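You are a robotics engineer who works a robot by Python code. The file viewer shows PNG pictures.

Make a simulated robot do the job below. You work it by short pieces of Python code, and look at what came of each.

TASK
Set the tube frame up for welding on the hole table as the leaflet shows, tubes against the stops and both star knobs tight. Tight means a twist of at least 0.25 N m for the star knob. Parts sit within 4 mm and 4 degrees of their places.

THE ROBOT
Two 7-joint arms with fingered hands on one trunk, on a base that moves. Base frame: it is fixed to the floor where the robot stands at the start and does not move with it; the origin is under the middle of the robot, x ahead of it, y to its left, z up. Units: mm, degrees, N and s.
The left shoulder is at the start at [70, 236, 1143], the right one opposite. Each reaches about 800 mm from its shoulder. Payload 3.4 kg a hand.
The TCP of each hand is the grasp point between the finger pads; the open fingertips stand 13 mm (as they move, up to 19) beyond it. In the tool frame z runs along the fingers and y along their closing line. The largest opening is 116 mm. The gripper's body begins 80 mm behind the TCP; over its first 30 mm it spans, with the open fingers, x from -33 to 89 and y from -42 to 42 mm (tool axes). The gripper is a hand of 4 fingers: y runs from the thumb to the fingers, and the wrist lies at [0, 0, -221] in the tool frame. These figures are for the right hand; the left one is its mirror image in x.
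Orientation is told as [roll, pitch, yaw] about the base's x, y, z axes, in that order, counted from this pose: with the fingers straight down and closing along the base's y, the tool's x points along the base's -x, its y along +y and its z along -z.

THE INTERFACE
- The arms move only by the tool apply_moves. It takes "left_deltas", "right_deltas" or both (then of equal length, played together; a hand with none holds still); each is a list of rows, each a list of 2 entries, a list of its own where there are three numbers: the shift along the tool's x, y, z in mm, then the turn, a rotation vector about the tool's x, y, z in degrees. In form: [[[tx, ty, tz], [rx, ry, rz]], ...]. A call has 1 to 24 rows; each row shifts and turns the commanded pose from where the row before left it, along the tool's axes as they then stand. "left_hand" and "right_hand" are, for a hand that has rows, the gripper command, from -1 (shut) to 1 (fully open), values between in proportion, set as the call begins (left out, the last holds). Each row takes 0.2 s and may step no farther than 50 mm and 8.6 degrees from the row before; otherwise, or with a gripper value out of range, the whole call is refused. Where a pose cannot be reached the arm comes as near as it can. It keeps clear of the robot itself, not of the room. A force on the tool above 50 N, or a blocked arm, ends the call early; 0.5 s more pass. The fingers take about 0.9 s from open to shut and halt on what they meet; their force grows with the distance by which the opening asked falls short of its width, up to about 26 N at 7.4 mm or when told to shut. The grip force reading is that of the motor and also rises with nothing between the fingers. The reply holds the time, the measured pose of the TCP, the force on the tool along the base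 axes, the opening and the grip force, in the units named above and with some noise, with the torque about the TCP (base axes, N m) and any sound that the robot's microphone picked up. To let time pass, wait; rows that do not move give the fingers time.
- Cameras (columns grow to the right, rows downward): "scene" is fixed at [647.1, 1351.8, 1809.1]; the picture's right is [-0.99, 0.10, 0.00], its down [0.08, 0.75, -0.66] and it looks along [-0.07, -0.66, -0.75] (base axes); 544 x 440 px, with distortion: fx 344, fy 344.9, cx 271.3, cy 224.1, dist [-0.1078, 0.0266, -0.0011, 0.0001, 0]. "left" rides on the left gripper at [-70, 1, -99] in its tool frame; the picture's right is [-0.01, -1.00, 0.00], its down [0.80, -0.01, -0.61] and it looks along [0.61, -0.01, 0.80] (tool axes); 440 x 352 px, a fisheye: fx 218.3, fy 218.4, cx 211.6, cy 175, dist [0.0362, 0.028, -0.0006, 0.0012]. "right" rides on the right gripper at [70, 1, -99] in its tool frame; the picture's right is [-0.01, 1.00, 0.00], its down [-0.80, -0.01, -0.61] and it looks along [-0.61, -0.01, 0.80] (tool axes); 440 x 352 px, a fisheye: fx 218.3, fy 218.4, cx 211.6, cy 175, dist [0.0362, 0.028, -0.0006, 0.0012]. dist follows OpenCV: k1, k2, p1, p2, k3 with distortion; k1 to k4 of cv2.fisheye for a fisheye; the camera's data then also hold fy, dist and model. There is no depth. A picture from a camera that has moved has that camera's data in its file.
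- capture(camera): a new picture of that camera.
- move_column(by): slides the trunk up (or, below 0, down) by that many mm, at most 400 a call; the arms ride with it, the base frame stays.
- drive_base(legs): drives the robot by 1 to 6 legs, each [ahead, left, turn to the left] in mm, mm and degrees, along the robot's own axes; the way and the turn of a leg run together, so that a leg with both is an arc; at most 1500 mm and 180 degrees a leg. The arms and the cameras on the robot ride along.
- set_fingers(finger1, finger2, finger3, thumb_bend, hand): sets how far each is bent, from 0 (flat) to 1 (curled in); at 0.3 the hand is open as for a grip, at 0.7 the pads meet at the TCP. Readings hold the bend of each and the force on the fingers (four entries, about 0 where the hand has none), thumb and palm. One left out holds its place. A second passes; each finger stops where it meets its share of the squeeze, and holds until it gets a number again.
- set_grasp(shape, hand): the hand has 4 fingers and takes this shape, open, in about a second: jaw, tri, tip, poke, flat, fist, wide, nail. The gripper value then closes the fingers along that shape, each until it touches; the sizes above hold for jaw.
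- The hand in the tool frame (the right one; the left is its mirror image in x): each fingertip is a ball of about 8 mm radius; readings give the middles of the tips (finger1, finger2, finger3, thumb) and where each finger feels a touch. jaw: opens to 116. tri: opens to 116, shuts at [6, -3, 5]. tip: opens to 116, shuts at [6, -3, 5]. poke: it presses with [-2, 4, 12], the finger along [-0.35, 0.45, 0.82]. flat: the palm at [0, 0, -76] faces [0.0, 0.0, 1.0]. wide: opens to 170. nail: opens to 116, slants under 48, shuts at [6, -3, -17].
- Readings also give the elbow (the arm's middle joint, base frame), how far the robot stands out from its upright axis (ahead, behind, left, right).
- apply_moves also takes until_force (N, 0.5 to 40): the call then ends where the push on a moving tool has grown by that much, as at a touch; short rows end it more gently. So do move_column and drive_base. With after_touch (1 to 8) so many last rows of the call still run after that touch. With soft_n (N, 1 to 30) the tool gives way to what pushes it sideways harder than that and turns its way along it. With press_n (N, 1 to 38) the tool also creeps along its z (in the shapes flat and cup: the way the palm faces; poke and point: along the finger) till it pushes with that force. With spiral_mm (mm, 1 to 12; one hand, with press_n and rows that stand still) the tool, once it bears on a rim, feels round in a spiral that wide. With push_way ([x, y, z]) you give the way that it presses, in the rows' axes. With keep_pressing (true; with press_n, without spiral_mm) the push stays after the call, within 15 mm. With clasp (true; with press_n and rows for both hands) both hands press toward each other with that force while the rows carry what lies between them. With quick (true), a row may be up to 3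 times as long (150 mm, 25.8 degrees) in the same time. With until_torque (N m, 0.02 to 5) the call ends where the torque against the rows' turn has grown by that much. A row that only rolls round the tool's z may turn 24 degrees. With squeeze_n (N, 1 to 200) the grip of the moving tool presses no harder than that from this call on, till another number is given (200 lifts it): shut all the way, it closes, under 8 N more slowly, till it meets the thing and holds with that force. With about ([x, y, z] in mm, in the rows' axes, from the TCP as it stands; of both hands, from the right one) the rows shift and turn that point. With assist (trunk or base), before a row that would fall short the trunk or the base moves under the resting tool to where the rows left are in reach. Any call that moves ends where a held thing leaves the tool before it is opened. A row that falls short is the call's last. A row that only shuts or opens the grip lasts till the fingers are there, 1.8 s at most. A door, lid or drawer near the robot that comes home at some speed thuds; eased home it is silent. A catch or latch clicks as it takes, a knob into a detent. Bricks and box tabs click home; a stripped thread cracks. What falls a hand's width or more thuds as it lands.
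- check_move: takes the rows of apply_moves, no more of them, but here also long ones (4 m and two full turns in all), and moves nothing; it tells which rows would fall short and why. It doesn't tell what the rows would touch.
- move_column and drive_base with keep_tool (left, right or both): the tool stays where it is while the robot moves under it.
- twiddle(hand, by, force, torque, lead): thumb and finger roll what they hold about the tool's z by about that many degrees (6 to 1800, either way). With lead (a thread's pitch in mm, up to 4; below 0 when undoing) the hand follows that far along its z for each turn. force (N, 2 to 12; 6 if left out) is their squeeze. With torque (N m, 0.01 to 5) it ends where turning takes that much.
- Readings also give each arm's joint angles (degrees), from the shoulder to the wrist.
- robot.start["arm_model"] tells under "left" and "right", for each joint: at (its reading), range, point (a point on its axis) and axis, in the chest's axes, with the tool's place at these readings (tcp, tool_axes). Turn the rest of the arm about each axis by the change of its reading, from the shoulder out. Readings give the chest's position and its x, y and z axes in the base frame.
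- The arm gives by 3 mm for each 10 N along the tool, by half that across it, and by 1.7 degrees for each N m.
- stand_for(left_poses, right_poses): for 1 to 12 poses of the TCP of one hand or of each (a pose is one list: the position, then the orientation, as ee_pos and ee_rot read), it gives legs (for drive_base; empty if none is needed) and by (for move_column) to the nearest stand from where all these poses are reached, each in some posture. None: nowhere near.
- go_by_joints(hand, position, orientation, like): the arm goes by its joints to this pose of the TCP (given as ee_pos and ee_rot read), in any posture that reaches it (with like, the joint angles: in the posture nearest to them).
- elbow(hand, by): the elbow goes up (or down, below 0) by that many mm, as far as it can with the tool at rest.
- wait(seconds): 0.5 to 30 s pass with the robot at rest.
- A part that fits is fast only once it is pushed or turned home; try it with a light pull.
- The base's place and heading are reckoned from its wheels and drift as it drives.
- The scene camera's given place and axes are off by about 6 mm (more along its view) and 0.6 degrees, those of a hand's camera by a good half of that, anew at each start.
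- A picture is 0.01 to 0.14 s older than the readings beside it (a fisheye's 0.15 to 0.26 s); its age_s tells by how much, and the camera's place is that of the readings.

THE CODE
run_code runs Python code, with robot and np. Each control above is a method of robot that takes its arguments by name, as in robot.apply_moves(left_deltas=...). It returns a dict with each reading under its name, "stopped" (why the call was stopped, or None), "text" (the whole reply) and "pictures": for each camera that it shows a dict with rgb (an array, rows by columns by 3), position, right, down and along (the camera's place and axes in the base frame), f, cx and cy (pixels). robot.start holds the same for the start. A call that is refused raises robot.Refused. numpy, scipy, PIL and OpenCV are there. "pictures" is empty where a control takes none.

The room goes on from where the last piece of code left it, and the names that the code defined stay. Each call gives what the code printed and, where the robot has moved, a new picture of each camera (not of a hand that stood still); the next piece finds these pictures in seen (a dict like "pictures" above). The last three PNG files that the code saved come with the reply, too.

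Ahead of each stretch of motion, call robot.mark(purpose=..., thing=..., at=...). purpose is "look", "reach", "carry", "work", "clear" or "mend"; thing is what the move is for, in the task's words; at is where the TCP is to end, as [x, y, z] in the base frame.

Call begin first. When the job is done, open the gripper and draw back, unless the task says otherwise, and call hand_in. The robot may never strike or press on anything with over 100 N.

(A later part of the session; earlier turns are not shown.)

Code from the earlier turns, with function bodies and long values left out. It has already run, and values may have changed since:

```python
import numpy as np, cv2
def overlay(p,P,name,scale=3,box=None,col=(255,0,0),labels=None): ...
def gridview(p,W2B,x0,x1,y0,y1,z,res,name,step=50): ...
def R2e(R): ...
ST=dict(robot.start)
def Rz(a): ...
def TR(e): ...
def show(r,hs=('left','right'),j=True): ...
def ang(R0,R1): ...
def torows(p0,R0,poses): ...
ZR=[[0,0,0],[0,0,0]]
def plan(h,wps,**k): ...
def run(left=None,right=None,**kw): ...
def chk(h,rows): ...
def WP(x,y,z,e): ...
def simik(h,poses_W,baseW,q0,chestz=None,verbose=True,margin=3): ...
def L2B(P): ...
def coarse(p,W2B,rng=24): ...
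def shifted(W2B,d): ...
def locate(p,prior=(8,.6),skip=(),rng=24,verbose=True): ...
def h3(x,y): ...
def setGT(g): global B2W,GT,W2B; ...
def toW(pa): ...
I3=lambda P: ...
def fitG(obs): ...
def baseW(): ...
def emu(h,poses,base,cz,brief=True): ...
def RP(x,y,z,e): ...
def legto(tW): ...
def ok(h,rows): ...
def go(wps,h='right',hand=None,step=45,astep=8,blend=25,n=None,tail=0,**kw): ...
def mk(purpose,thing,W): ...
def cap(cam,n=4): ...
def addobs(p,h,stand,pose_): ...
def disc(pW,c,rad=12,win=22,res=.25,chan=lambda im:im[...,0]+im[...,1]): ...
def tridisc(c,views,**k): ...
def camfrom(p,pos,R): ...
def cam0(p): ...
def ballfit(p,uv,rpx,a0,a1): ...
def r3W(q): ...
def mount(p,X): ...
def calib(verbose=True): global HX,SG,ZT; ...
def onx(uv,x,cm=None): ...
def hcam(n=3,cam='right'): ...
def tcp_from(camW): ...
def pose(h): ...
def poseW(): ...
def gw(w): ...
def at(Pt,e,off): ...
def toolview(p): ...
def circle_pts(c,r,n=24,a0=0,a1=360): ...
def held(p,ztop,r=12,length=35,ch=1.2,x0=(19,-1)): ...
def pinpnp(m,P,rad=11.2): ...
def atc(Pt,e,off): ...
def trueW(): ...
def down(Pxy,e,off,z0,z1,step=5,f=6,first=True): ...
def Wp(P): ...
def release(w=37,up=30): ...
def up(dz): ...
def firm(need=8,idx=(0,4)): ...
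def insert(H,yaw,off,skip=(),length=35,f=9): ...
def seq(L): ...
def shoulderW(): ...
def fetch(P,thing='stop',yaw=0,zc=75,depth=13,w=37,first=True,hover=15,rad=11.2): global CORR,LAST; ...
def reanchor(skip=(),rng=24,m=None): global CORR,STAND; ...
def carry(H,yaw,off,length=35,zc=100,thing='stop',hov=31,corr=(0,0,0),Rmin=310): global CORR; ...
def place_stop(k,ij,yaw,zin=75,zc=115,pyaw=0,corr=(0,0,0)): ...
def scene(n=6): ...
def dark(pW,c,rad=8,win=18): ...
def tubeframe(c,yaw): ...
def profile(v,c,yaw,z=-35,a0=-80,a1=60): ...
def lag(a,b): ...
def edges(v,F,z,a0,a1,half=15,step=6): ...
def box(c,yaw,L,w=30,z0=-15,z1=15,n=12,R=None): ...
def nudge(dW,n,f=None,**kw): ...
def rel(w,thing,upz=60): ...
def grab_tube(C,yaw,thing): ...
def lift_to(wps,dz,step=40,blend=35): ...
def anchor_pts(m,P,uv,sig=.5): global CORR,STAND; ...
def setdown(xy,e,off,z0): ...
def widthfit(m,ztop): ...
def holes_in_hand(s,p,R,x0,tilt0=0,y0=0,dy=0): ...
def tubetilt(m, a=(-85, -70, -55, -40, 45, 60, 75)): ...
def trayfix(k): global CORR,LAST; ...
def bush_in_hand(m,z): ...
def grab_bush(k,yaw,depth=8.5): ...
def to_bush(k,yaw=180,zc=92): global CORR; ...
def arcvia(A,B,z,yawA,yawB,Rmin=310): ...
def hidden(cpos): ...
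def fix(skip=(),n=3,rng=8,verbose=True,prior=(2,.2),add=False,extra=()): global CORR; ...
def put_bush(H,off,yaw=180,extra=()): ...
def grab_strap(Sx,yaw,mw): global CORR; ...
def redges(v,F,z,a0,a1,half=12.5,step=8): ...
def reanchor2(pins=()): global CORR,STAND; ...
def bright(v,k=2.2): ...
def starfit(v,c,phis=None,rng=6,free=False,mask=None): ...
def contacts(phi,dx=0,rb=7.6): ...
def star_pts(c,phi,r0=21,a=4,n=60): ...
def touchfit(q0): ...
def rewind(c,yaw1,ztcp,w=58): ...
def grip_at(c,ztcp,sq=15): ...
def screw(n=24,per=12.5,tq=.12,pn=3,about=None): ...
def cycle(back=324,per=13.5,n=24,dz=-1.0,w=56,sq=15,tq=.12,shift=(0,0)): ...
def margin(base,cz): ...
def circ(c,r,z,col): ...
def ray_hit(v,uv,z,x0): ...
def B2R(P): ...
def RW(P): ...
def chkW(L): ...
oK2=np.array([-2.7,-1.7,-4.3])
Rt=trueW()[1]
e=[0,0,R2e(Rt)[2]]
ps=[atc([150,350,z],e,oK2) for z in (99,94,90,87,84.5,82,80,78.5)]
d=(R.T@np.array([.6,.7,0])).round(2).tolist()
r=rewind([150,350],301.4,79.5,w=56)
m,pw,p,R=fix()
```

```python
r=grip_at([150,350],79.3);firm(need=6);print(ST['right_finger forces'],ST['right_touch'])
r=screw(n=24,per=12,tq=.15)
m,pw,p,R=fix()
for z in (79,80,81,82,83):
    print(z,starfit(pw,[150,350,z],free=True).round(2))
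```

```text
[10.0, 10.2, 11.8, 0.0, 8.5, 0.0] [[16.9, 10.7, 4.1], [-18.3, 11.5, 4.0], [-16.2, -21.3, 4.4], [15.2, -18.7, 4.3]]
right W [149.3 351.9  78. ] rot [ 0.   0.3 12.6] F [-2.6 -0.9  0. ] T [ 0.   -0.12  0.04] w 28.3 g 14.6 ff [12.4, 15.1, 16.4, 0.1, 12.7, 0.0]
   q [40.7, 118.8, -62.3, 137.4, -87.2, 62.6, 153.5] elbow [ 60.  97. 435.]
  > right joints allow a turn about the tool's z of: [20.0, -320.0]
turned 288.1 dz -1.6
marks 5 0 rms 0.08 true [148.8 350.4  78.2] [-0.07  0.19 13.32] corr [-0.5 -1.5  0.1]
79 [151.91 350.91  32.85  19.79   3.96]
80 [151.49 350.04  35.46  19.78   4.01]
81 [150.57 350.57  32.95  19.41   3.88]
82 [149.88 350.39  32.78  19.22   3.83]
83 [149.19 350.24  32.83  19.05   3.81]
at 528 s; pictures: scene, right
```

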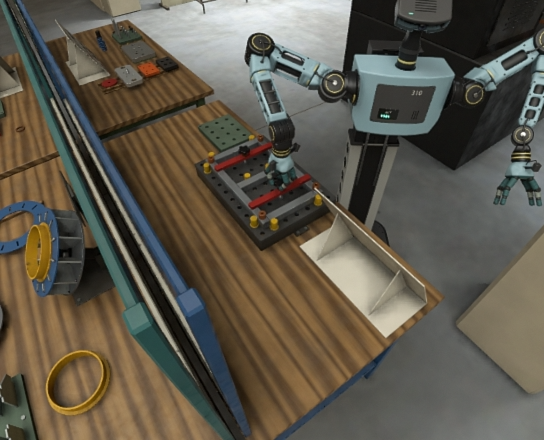

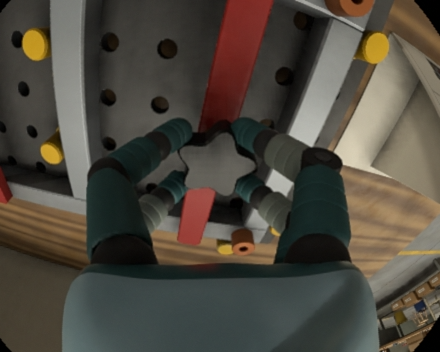

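```python
C_=[150,350];ZS=(80,)
def topz():
    m,pw,p,R=fix(verbose=False);zs=np.arange(75,84,1.);Q=np.array([starfit(pw,[150,350,z],free=True)[:2] for z in zs[::2]])
    ax=np.array([1.,0]);k=np.polyfit((Q-C_)@ax,zs[::2],1);return round(k[1],1),p.round(1)
for i in range(3):
    r=cycle(back=288,per=12,n=24,dz=-0.6,tq=.15)
    print('top',topz())
    if r['stopped']: break
```

```text
no landmarks
[[149.6, 347.4, 32.7]]
[8.9, 9.0, 8.8, 0.0, 6.2, 0.0] [[17.1, 11.6, 4.4], [-17.3, 12.7, 4.2], [-16.1, -20.9, 3.7], [14.2, -19.9, 4.2]]
right W [148.  352.   75.2] rot [-0.1 -0.3 12.8] F [-2.8  0.8  2.7] T [ 0.04 -0.17  0.03] w 28.2 g 14.6 ff [11.9, 13.3, 18.3, 0.0, 9.1, 0.1]
   q [32.0, 121.1, -56.5, 137.7, -86.0, 57.6, 154.0] elbow [ 60. 107. 456.]
  > right joints allow a turn about the tool's z of: [20.0, -320.0]
turned 287.9 dz -3.1
top (np.float64(81.2), array([148.6, 351.9,  75.6]))
no landmarks
[[152.3, 348.7, 39.0]]
[10.0, 10.5, 14.3, 0.0, 8.0, 0.0] [[17.5, 7.5, 4.4], [-17.5, 14.1, 4.3], [-16.2, -19.3, 4.0], [14.7, -17.1, 2.8]]
right W [149.7 352.7  72.9] rot [ 0.  -0.1 12.9] F [-0.7  1.9  1.9] T [ 0.   -0.14  0.03] w 23.9 g 14.8 ff [10.5, 12.7, 19.2, 0.0, 8.8, 0.1]
   q [25.9, 123.0, -52.7, 137.5, -84.3, 53.8, 153.7] elbow [ 66. 118. 471.]
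  > right joints allow a turn about the tool's z of: [20.0, -320.0]
turned 288.0 dz -1.0
top (np.float64(79.6), array([148.9, 351.9,  73. ]))
no landmarks
[[148.4, 349.5, 43.9]]
[10.8, 9.2, 9.9, 0.0, 12.0, 0.0] [[17.4, 8.7, 5.4], [-18.6, 15.7, 4.3], [-15.8, -18.1, 3.8], [18.5, -5.2, 5.0]]
right W [149.5 351.7  69.5] rot [-0.4  0.3 12.7] F [-0.2 -3.3  3.8] T [ 0.   -0.01  0.04] w 13.8 g 14.8 ff [15.0, 12.8, 15.3, 0.1, 17.7, 0.0]
   q [20.6, 124.6, -49.4, 137.2, -82.6, 51.3, 153.7] elbow [ 65. 130. 479.]
  > right joints allow a turn about the tool's z of: [20.0, -320.0]
turned 288.1 dz -3.2
top (np.float64(79.1), array([149.3, 349.8,  70. ]))
at 566 s; pictures: scene, right
```

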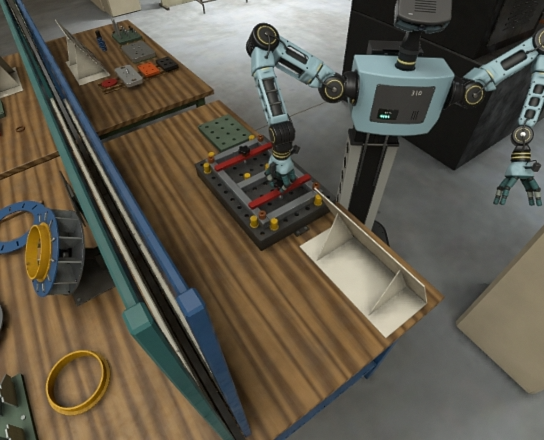

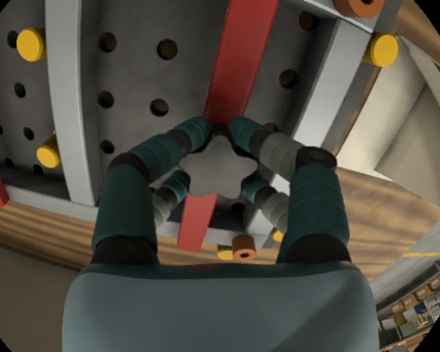

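```python
m,pw,p,R=fix()
for z in (76,77,78,79,80):
    print(z,starfit(pw,[150,350,z],free=True).round(2))
print(ST['right_fingertips'],ST['right_touch'])
overlay(pw,None,'h.png')
print('strap',redges(pw,lambda P:P+[150,350,0],44.5,-100,-40))
```

```text
marks 4 0 rms 0.03 true [149.3 349.8  70. ] [-0.46  0.45 13.51] corr [-0.2 -1.9  0.5]
76 [152.16 351.2   44.18  19.51   3.83]
77 [151.43 351.06  44.    19.33   3.78]
78 [150.7  350.9   43.96  19.15   3.73]
79 [150.03 350.67  44.    18.92   3.72]
80 [149.3  350.51  43.87  18.74   3.67]
[[19.4, 14.2, 5.0], [-18.9, 21.5, 3.8], [-18.8, -22.5, 5.5], [20.0, -9.5, 4.4]] [[18.6, 9.4, 5.0], [-17.9, 16.6, 4.0], [-17.2, -18.8, 4.3], [17.6, -6.7, 3.2]]
strap (np.float64(-0.38), np.float64(-0.4), np.float64(27.55), np.float64(0.0288))
at 566 s; pictures: h.png
```

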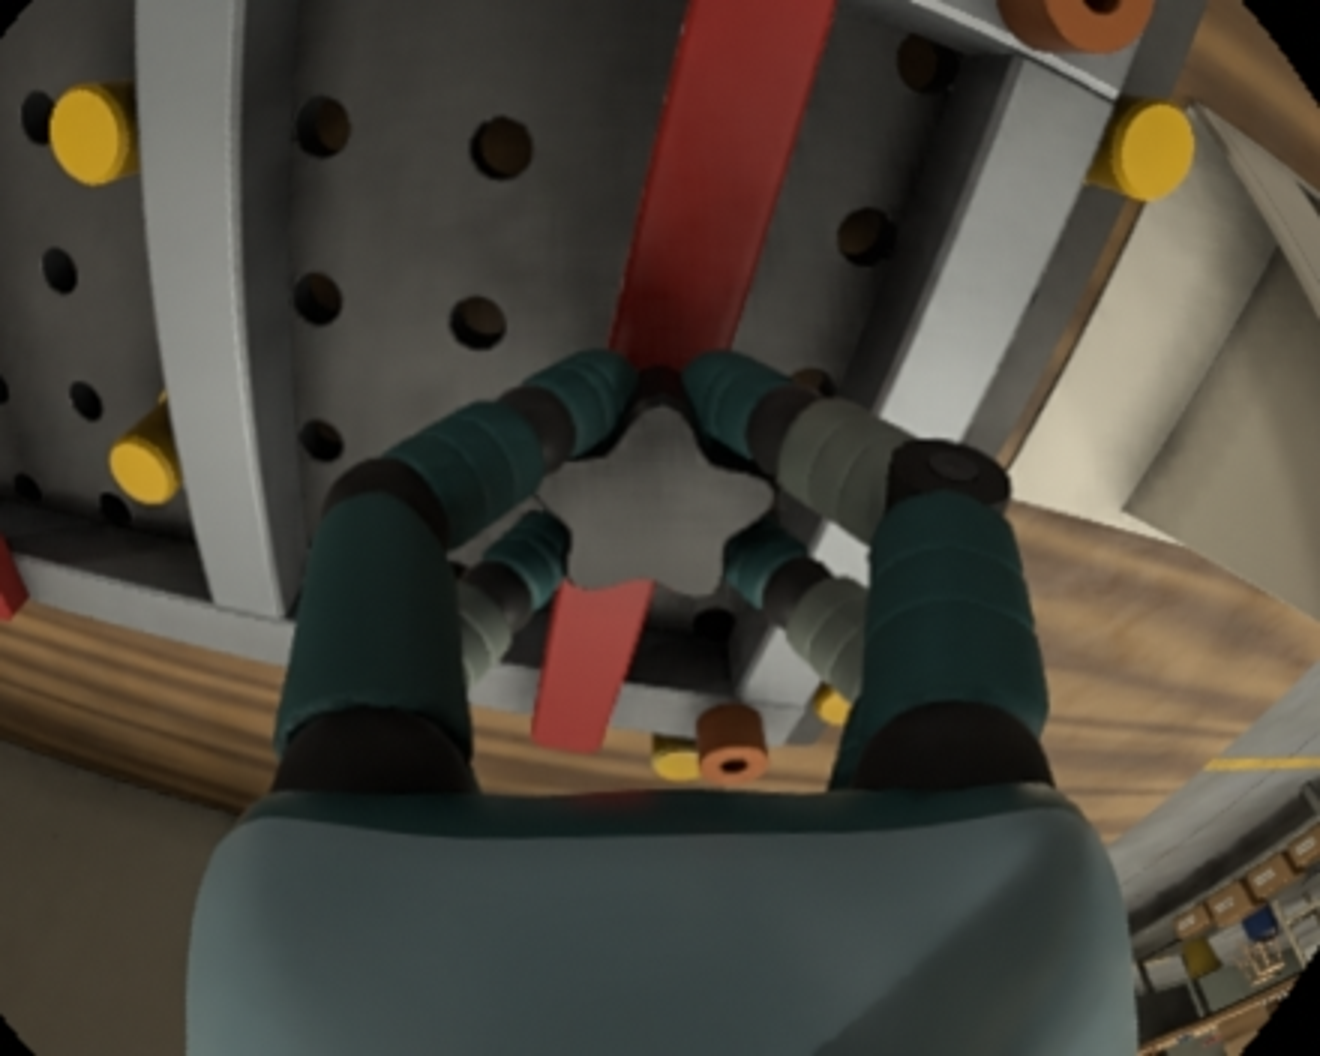

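```python
r=rewind([150,350],314,76.5,w=56)
r=run(right=[ZR],right_hand=-1,squeeze_n=15);firm(need=6);print(ST['right_finger forces'],ST['right_touch'])
r=screw(n=24,per=12.5,tq=.13,pn=2)
m,pw,p,R=fix()
Q=[starfit(pw,[150,350,z],free=True).round(2) for z in (77,78,79)];print(Q)
```

```text
right W [150.9 352.7  74.8] rot [  0.5   0.5 -46.7] F [-0.1  0.4 -0.1] T [ 0.   -0.01  0.  ] w 56.4 g 0.0 ff [0.1, 0.0, 0.0, 0.1, 0.0, 0.0]
   q [31.8, 121.5, -56.5, 137.6, -85.4, 56.6, -147.2] elbow [ 62. 106. 458.]
  > right joints allow a turn about the tool's z of: [320.0, -20.0]
[12.8, 12.3, 18.2, 0.0, 7.6, 0.1] [[16.7, 6.8, 3.7], [-19.3, 9.3, 4.7], [-16.7, -22.4, 5.2], [14.0, -17.9, -2.2]]
right W [147.1 354.1  72.8] rot [ 0.5 -0.2 13.7] F [-7.7  0.7  1.5] T [ 0.01 -0.06  0.04] w 24.5 g 15.1 ff [14.1, 12.8, 18.8, 0.0, 7.7, 0.1]
   q [16.1, 127.8, -47.0, 137.7, -79.9, 46.5, 151.6] elbow [ 63. 140. 497.]
  > right joints allow a turn about the tool's z of: [30.0, -320.0]
turned 299.6 dz -0.3
marks 4 0 rms 0.05 true [146.7 353.3  72.5] [ 0.56 -0.05 14.38] corr [-0.4 -0.8 -0.3]
[array([150.5 , 350.68,  35.49,  19.23,   3.86]), array([149.94, 350.61,  35.67,  18.94,   3.67]), array([149.24, 350.46,  35.46,  18.79,   3.63])]
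at 580 s; pictures: scene, right
```

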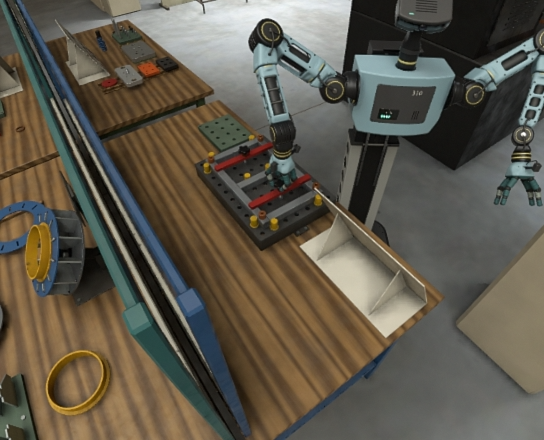

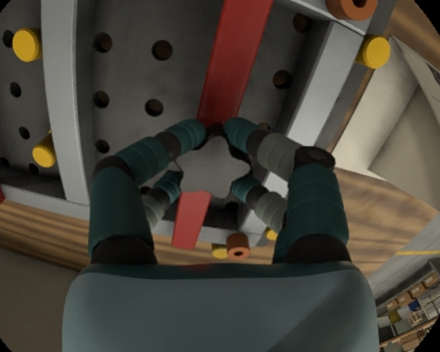

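```python
def rewind2(c,phi,ztcp,w=56,ymax=318):
    mk('work','second star knob',[c[0],c[1],ztcp])
    r=run(right=[ZR],right_hand=gw(w))
    m,pw,p,R=fix()
    q=starfit(pw,[c[0],c[1],phi],free=True);print('knob',q.round(1))
    y1=ymax-((ymax-(q[2]-90))%36);y0=R2e(R)[2];tot=(y1-y0)%360
    p0,R0=pose('right');rows=torows(p0,R0,[atc([c[0],c[1],ztcp],[0,0,y0+8],[0,0,0])]);rest=tot-8;n=int(np.ceil((rest-10)/23.5))
    rows+=[[[0,0,0],[0,0,-(rest-10)/n]]]*n+[[[0,0,0],[0,0,-10]]]
    r=run(right=rows);show(r,['right']);return r,tot
r,tot=rewind2([150,350],77.8,75.5)
r=run(right=[ZR],right_hand=-1,squeeze_n=15);firm(need=6);print(ST['right_finger forces'],ST['right_touch'],tot)
r=screw(n=15,per=tot/30,tq=.13,pn=2)
if not r['stopped']: r=screw(n=15,per=tot/30,tq=.13,pn=2)
m,pw,p,R=fix()
Q=[starfit(pw,[150,350,z],free=True).round(2) for z in (76,77,78)];print(Q)
```

```text
marks 4 0 rms 0.05 true [147.2 353.7  72.2] [ 0.62  0.08 13.4 ] corr [ 0.1 -0.8 -0.3]
knob [149.9 349.8  39.6  19.6   4.2]
right W [151.9 349.3  74.5] rot [  0.3  -0.1 -50.3] F [-0.3 -0.5 -0.4] T [0.01 0.03 0.01] w 56.5 g 0.0 ff [0.0, 0.1, 0.1, 0.0, 0.1, 0.0]
   q [29.1, 122.4, -54.9, 137.2, -84.9, 55.5, -143.8] elbow [ 62. 111. 462.]
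  > right joints allow a turn about the tool's z of: [330.0, -30.0]
[14.0, 12.9, 5.1, 0.0, 17.1, 0.0] [[19.0, 9.7, 3.8], [-16.9, 6.6, 3.8], [-18.1, -4.0, -0.4], [16.5, -23.3, 4.0]] 296.16668921706696
STOPPED: stopped in row 10 (right hand): the torque grew by the amount asked; the commanded pose is now the measured one
right W [151.5 345.5  73.3] rot [ 2.000e-01 -1.000e-01 -1.278e+02] F [ 0.5 -5.   2.1] T [-0.02 -0.02 -0.24] w 29.6 g 15.1 ff [14.2, 12.3, 6.9, 0.0, 15.8, 0.0]
   q [25.8, 124.0, -53.1, 137.2, -83.2, 53.6, -67.2] elbow [ 62. 118. 473.]
  > right joints allow a turn about the tool's z of: [250.0, -100.0]
  > stopped in row 10 (right hand): the torque grew by the amount asked; the commanded pose is now the measured one
turned 77.3 dz -0.0
no landmarks
[array([151.68, 350.03,  32.53,  20.81,   3.91]), array([152.09, 350.52,  32.52,  20.6 ,   3.86]), array([152.52, 351.03,  32.55,  20.41,   3.82])]
at 591 s; pictures: scene, right
```

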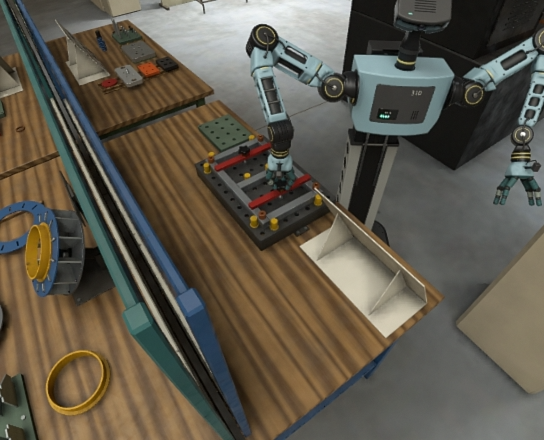

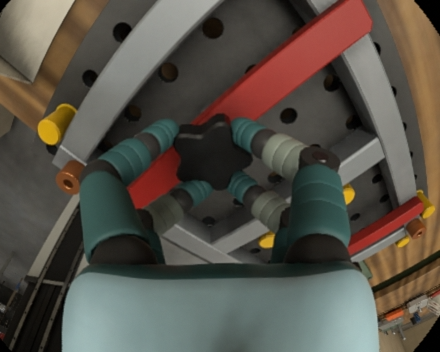

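```python
y0=R2e(poseW()[1])[2]
r=run(right=[[[0,0,0],[0,0,1.5]]]*8+[ZR]*3,until_torque=0.72,squeeze_n=20);show(r,['right'])
print('turned',y0-R2e(poseW()[1])[2]);print([l for l in r['text'].split('\n') if 'right_mean' in l or 'right_torque' in l],ST['right_fingertips'])
m,pw,p,R=fix();print([starfit(pw,[150,350,z],free=True).round(2) for z in (76,77,78)])
overlay(pw,np.array([[50.*i,50.*j,0] for i in range(7) for j in range(10)]),'h.png')
```

```text
right W [149.4 347.1  73.5] rot [ 1.000e-01 -1.000e-01 -1.381e+02] F [-1.3 -4.   1.2] T [-0.03 -0.01  0.37] w 29.7 g 20.2 ff [13.5, 17.9, 10.2, 0.0, 23.3, 0.1]
   q [25.3, 124.2, -52.9, 137.2, -83.0, 53.2, -57.0] elbow [ 61. 118. 472.]
  > right joints allow a turn about the tool's z of: [240.0, -110.0]
turned 10.292450637033653
['right_mean force: [0.3, -3.55, 1.32]', 'right_torque: [-0.02, -0.02, 0.37]'] [[19.0, 13.1, 3.6], [-19.2, 13.1, 4.1], [-19.7, -8.8, 0.5], [18.2, -28.7, 4.2]]
marks 2 0 rms 0.01 true [150.  345.2  73.6] [-2.0000e-02 -2.7000e-01 -1.3826e+02] corr [ 0.5 -2.   0.1]
[array([150.52, 350.22,  24.4 ,  20.72,   3.93]), array([151.01, 350.64,  24.4 ,  20.52,   3.89]), array([151.55, 351.1 ,  24.46,  20.38,   3.88])]
at 594 s; pictures: scene, right, h.png
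```

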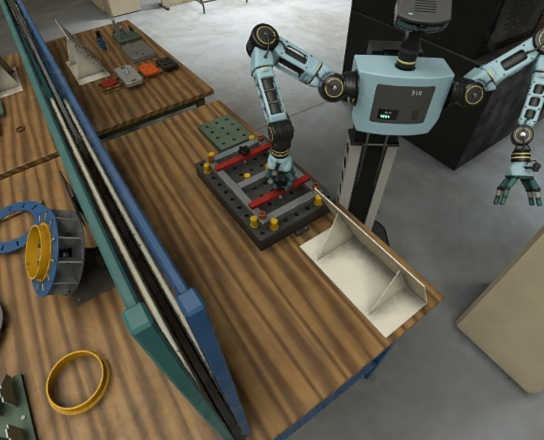

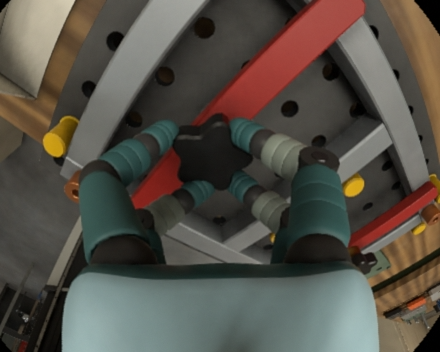

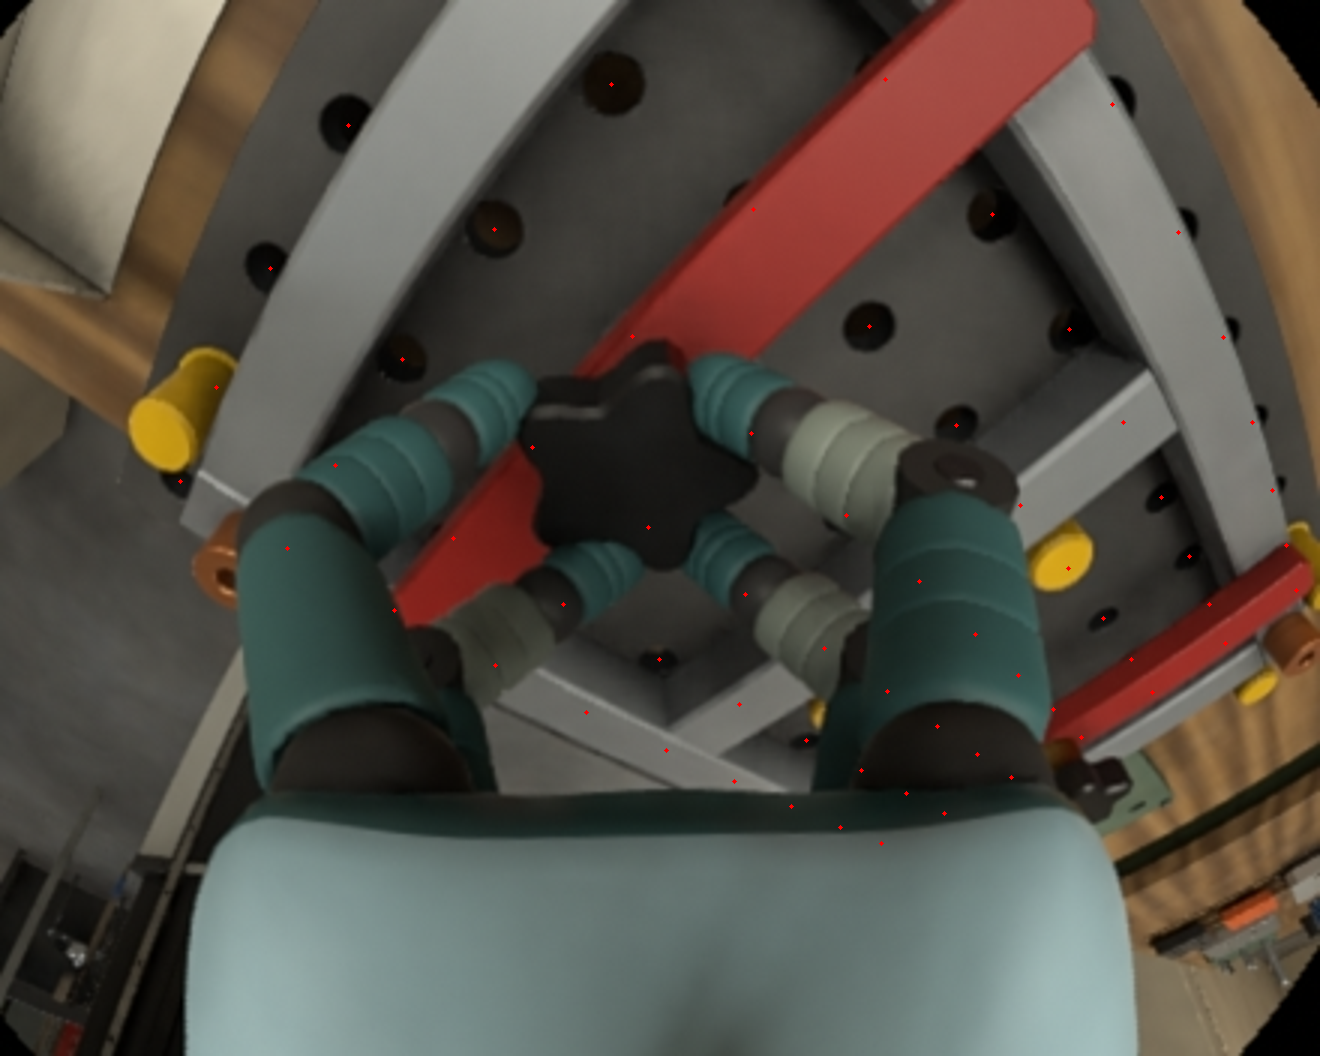

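```python
y0=R2e(poseW()[1])[2]
r=run(right=[[[0,0,0],[0,0,1.5]]]*2+[ZR]*2,until_torque=0.2);show(r,['right'])
print('turned',y0-R2e(poseW()[1])[2]);print([l for l in r['text'].split('\n') if 'right_mean' in l or 'right_torque' in l],ST['right_fingertips'])
m,pw,p,R=fix();print([starfit(pw,[150,350,z],free=True).round(2) for z in (76,)])
print('strap',redges(pw,lambda P:P+[150,350,0],44.5,45,115))
```

```text
right W [149.  346.2  72.4] rot [   0.     0.  -141.1] F [-2.5 -3.7  1.6] T [-0.05  0.04  0.42] w 29.7 g 20.4 ff [13.0, 18.7, 10.5, 0.0, 23.1, 0.0]
   q [25.2, 124.2, -52.8, 137.3, -83.0, 52.9, -53.9] elbow [ 62. 119. 475.]
  > right joints allow a turn about the tool's z of: [240.0, -120.0]
turned 3.0312560264615342
['right_mean force: [0.08, -4.71, 1.3]', 'right_torque: [-0.06, 0.01, 0.42]'] [[19.0, 13.1, 3.6], [-19.2, 13.1, 4.1], [-19.7, -8.8, 0.5], [18.2, -28.7, 4.2]]
marks 2 0 rms 0.05 true [149.8 345.1  73.2] [-5.00e-02 -1.40e-01 -1.41e+02] corr [ 0.8 -1.1  0.9]
[array([150.62, 350.13,  22.28,  20.43,   3.73])]
strap (np.float64(1.33), np.float64(-0.21), np.float64(27.23), np.float64(0.0196))
at 595 s; pictures: scene
```

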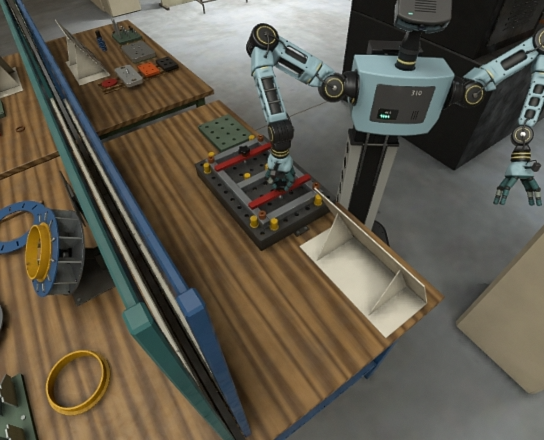

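```python
mk('clear','second star knob',[235,300,240])
r=run(right=[ZR],right_hand=gw(72));
r=go([up(50),WP(235,300,240,[0,0,-141])],hand=1,step=35,blend=30);show(r,['right'])
m,pw,p,R=fix(n=5)
overlay(pw,None,'h.png')
gridview(pw,I3,-40,340,-40,490,30,.45,'g.png')
s=scene(8);overlay(s,None,'s.png',scale=7,box=(185,115,345,260))
```

```text
right W [235.9 300.5 241.7] rot [ 1.000e-01 -0.000e+00 -1.425e+02] F [0.1 0.  0.1] T [-0.   -0.02  0.02] w 116.0 g 0.0 ff [0.0, 0.0, 0.1, 0.0, 0.0, 0.0]
   q [37.4, 133.4, -41.4, 114.5, -57.8, 80.8, -81.3] elbow [ 11.  98. 498.]
  > right joints allow a turn about the tool's z of: [260.0, -100.0]
marks 11 0 rms 0.07 true [237.4 297.9 242.1] [ 6.0000e-02 -9.0000e-02 -1.4263e+02] corr [ 1.5 -2.6  0.4]
at 599 s; pictures: scene, right, h.png, g.png, s.png
```

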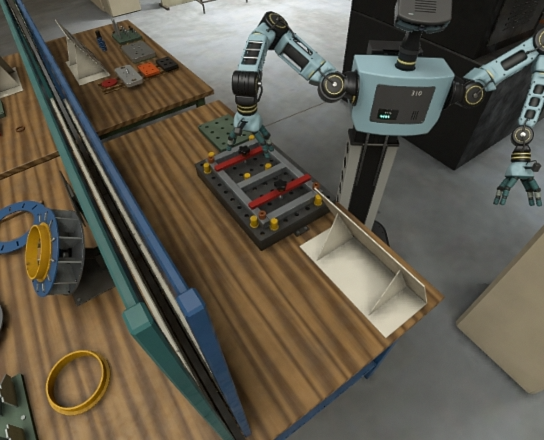

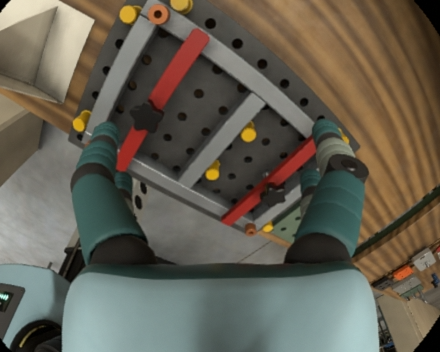

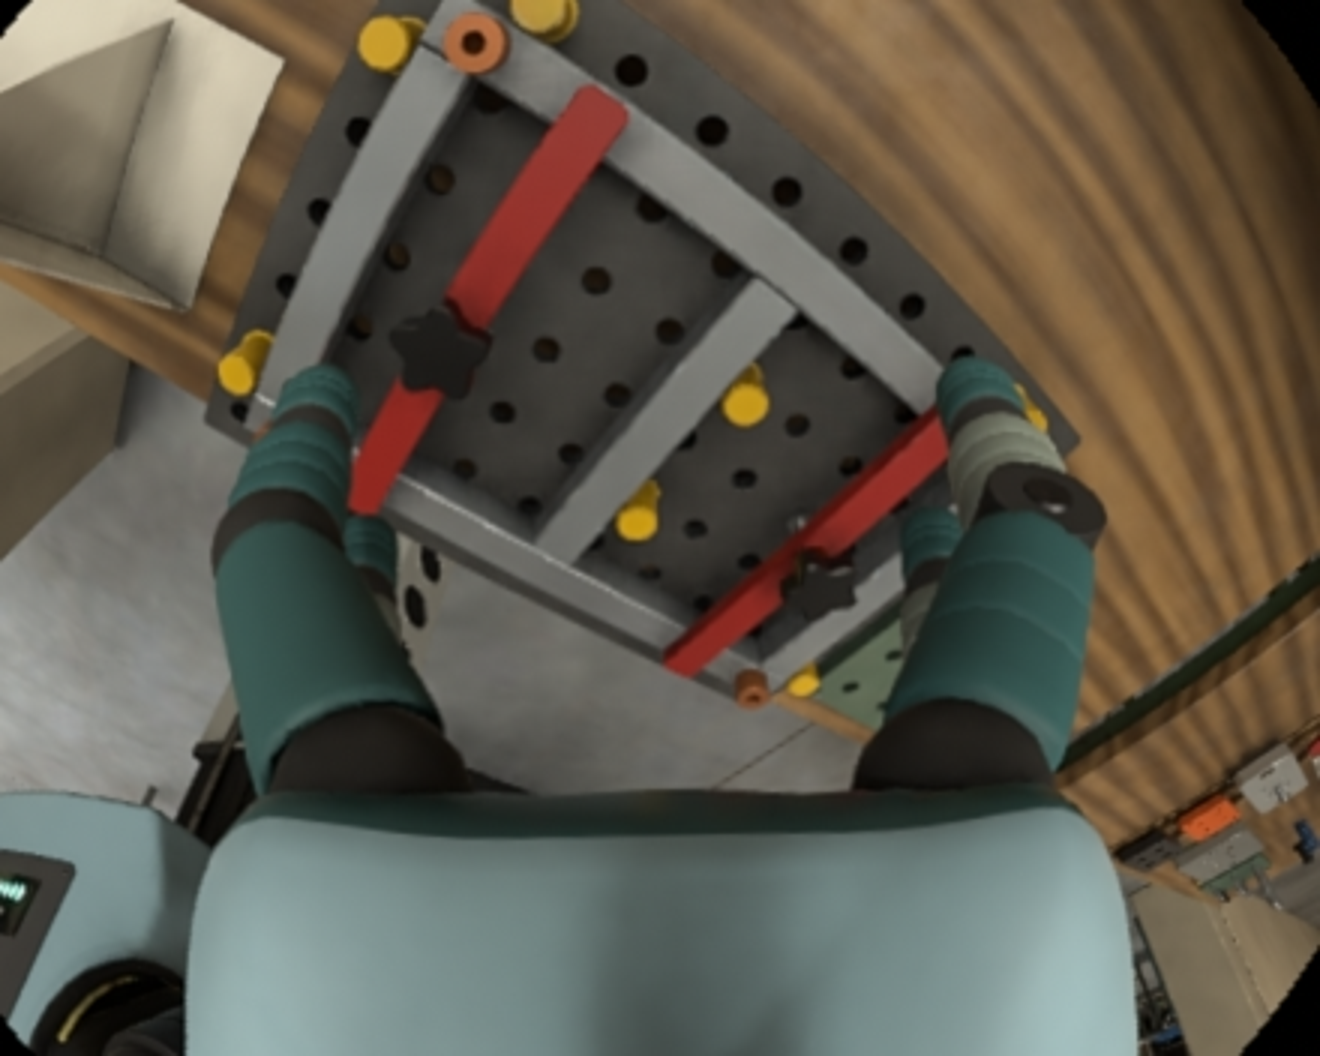

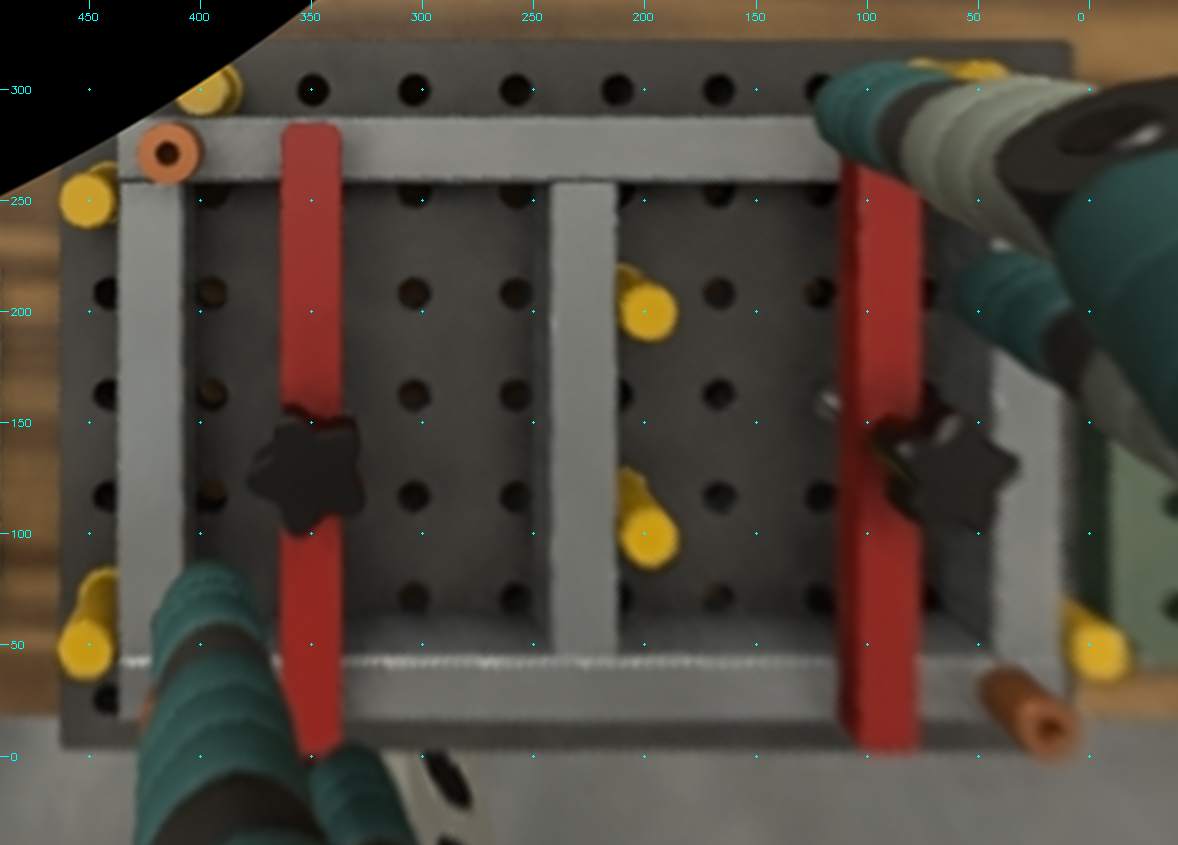

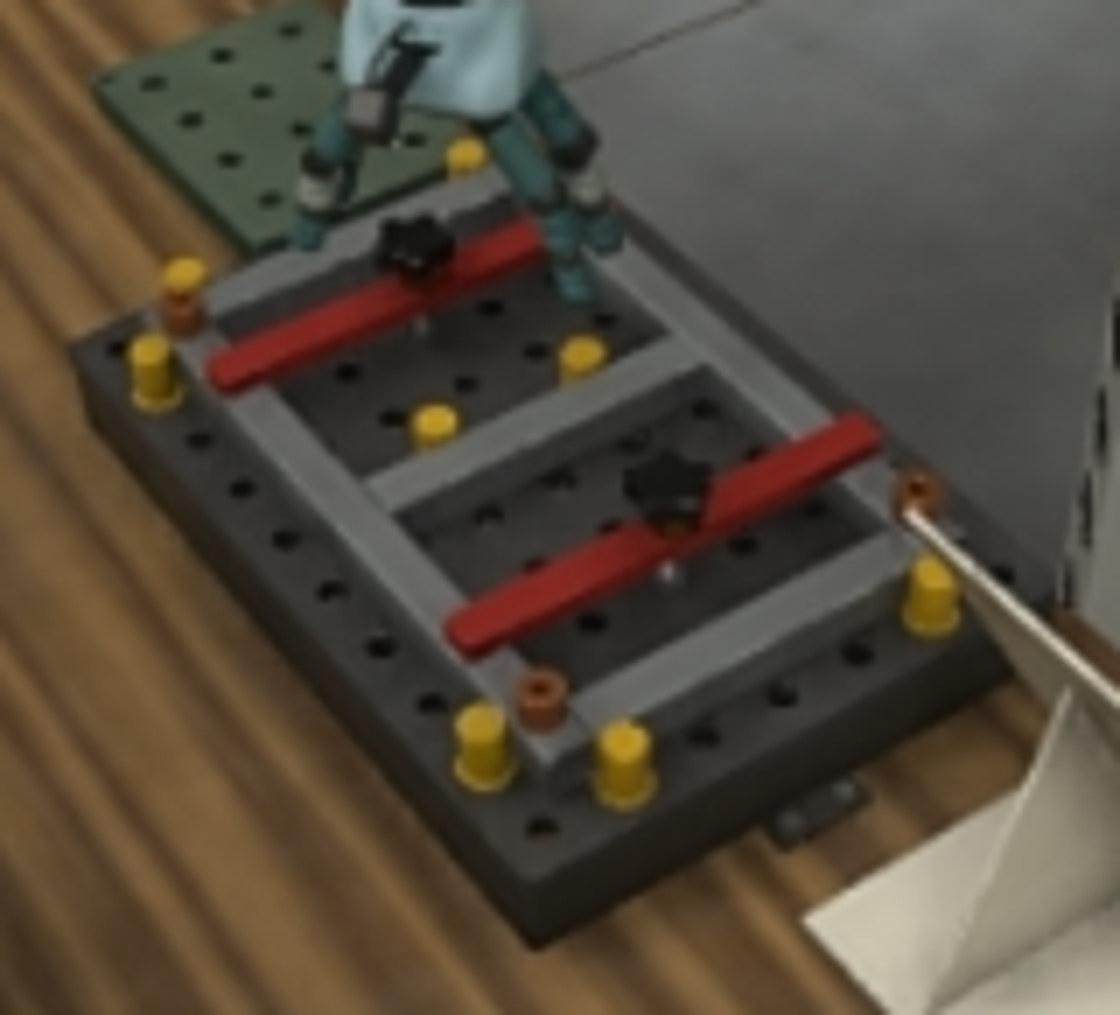

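```python
for c in ([150,100],[150,350]):
    print(c,[(z,starfit(pw,[c[0],c[1],z],free=True)[:2].round(1).tolist()) for z in (75,77,79)])
print('left strap',redges(pw,lambda P:P+[150,350,0],44.5,35,125),redges(pw,lambda P:P+[150,350,0],44.5,-120,-60))
gridview(pw,I3,-40,340,-40,490,44.5,.45,'g.png')
```

```text
[150, 100] [(75, [149.7, 100.6]), (77, [150.8, 102.4]), (79, [151.9, 104.0])]
[150, 350] [(75, [150.3, 349.7]), (77, [151.4, 349.7]), (79, [152.4, 349.6])]
left strap (np.float64(-0.18), np.float64(-0.01), np.float64(27.83), np.float64(0.0042)) (np.float64(-0.05), np.float64(0.22), np.float64(40.23), np.float64(0.1367))
at 599 s; pictures: g.png
```

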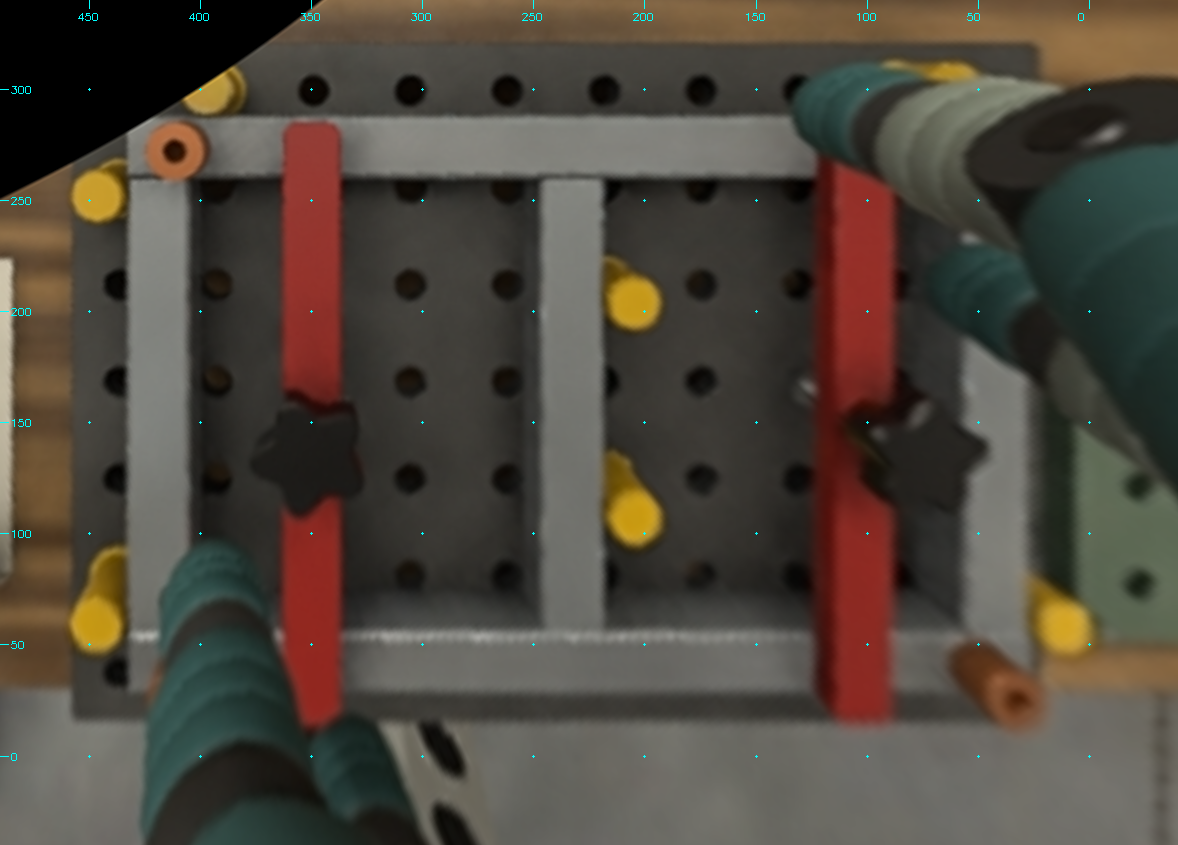

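Request:
hand_in()

```text
Handed in.
```

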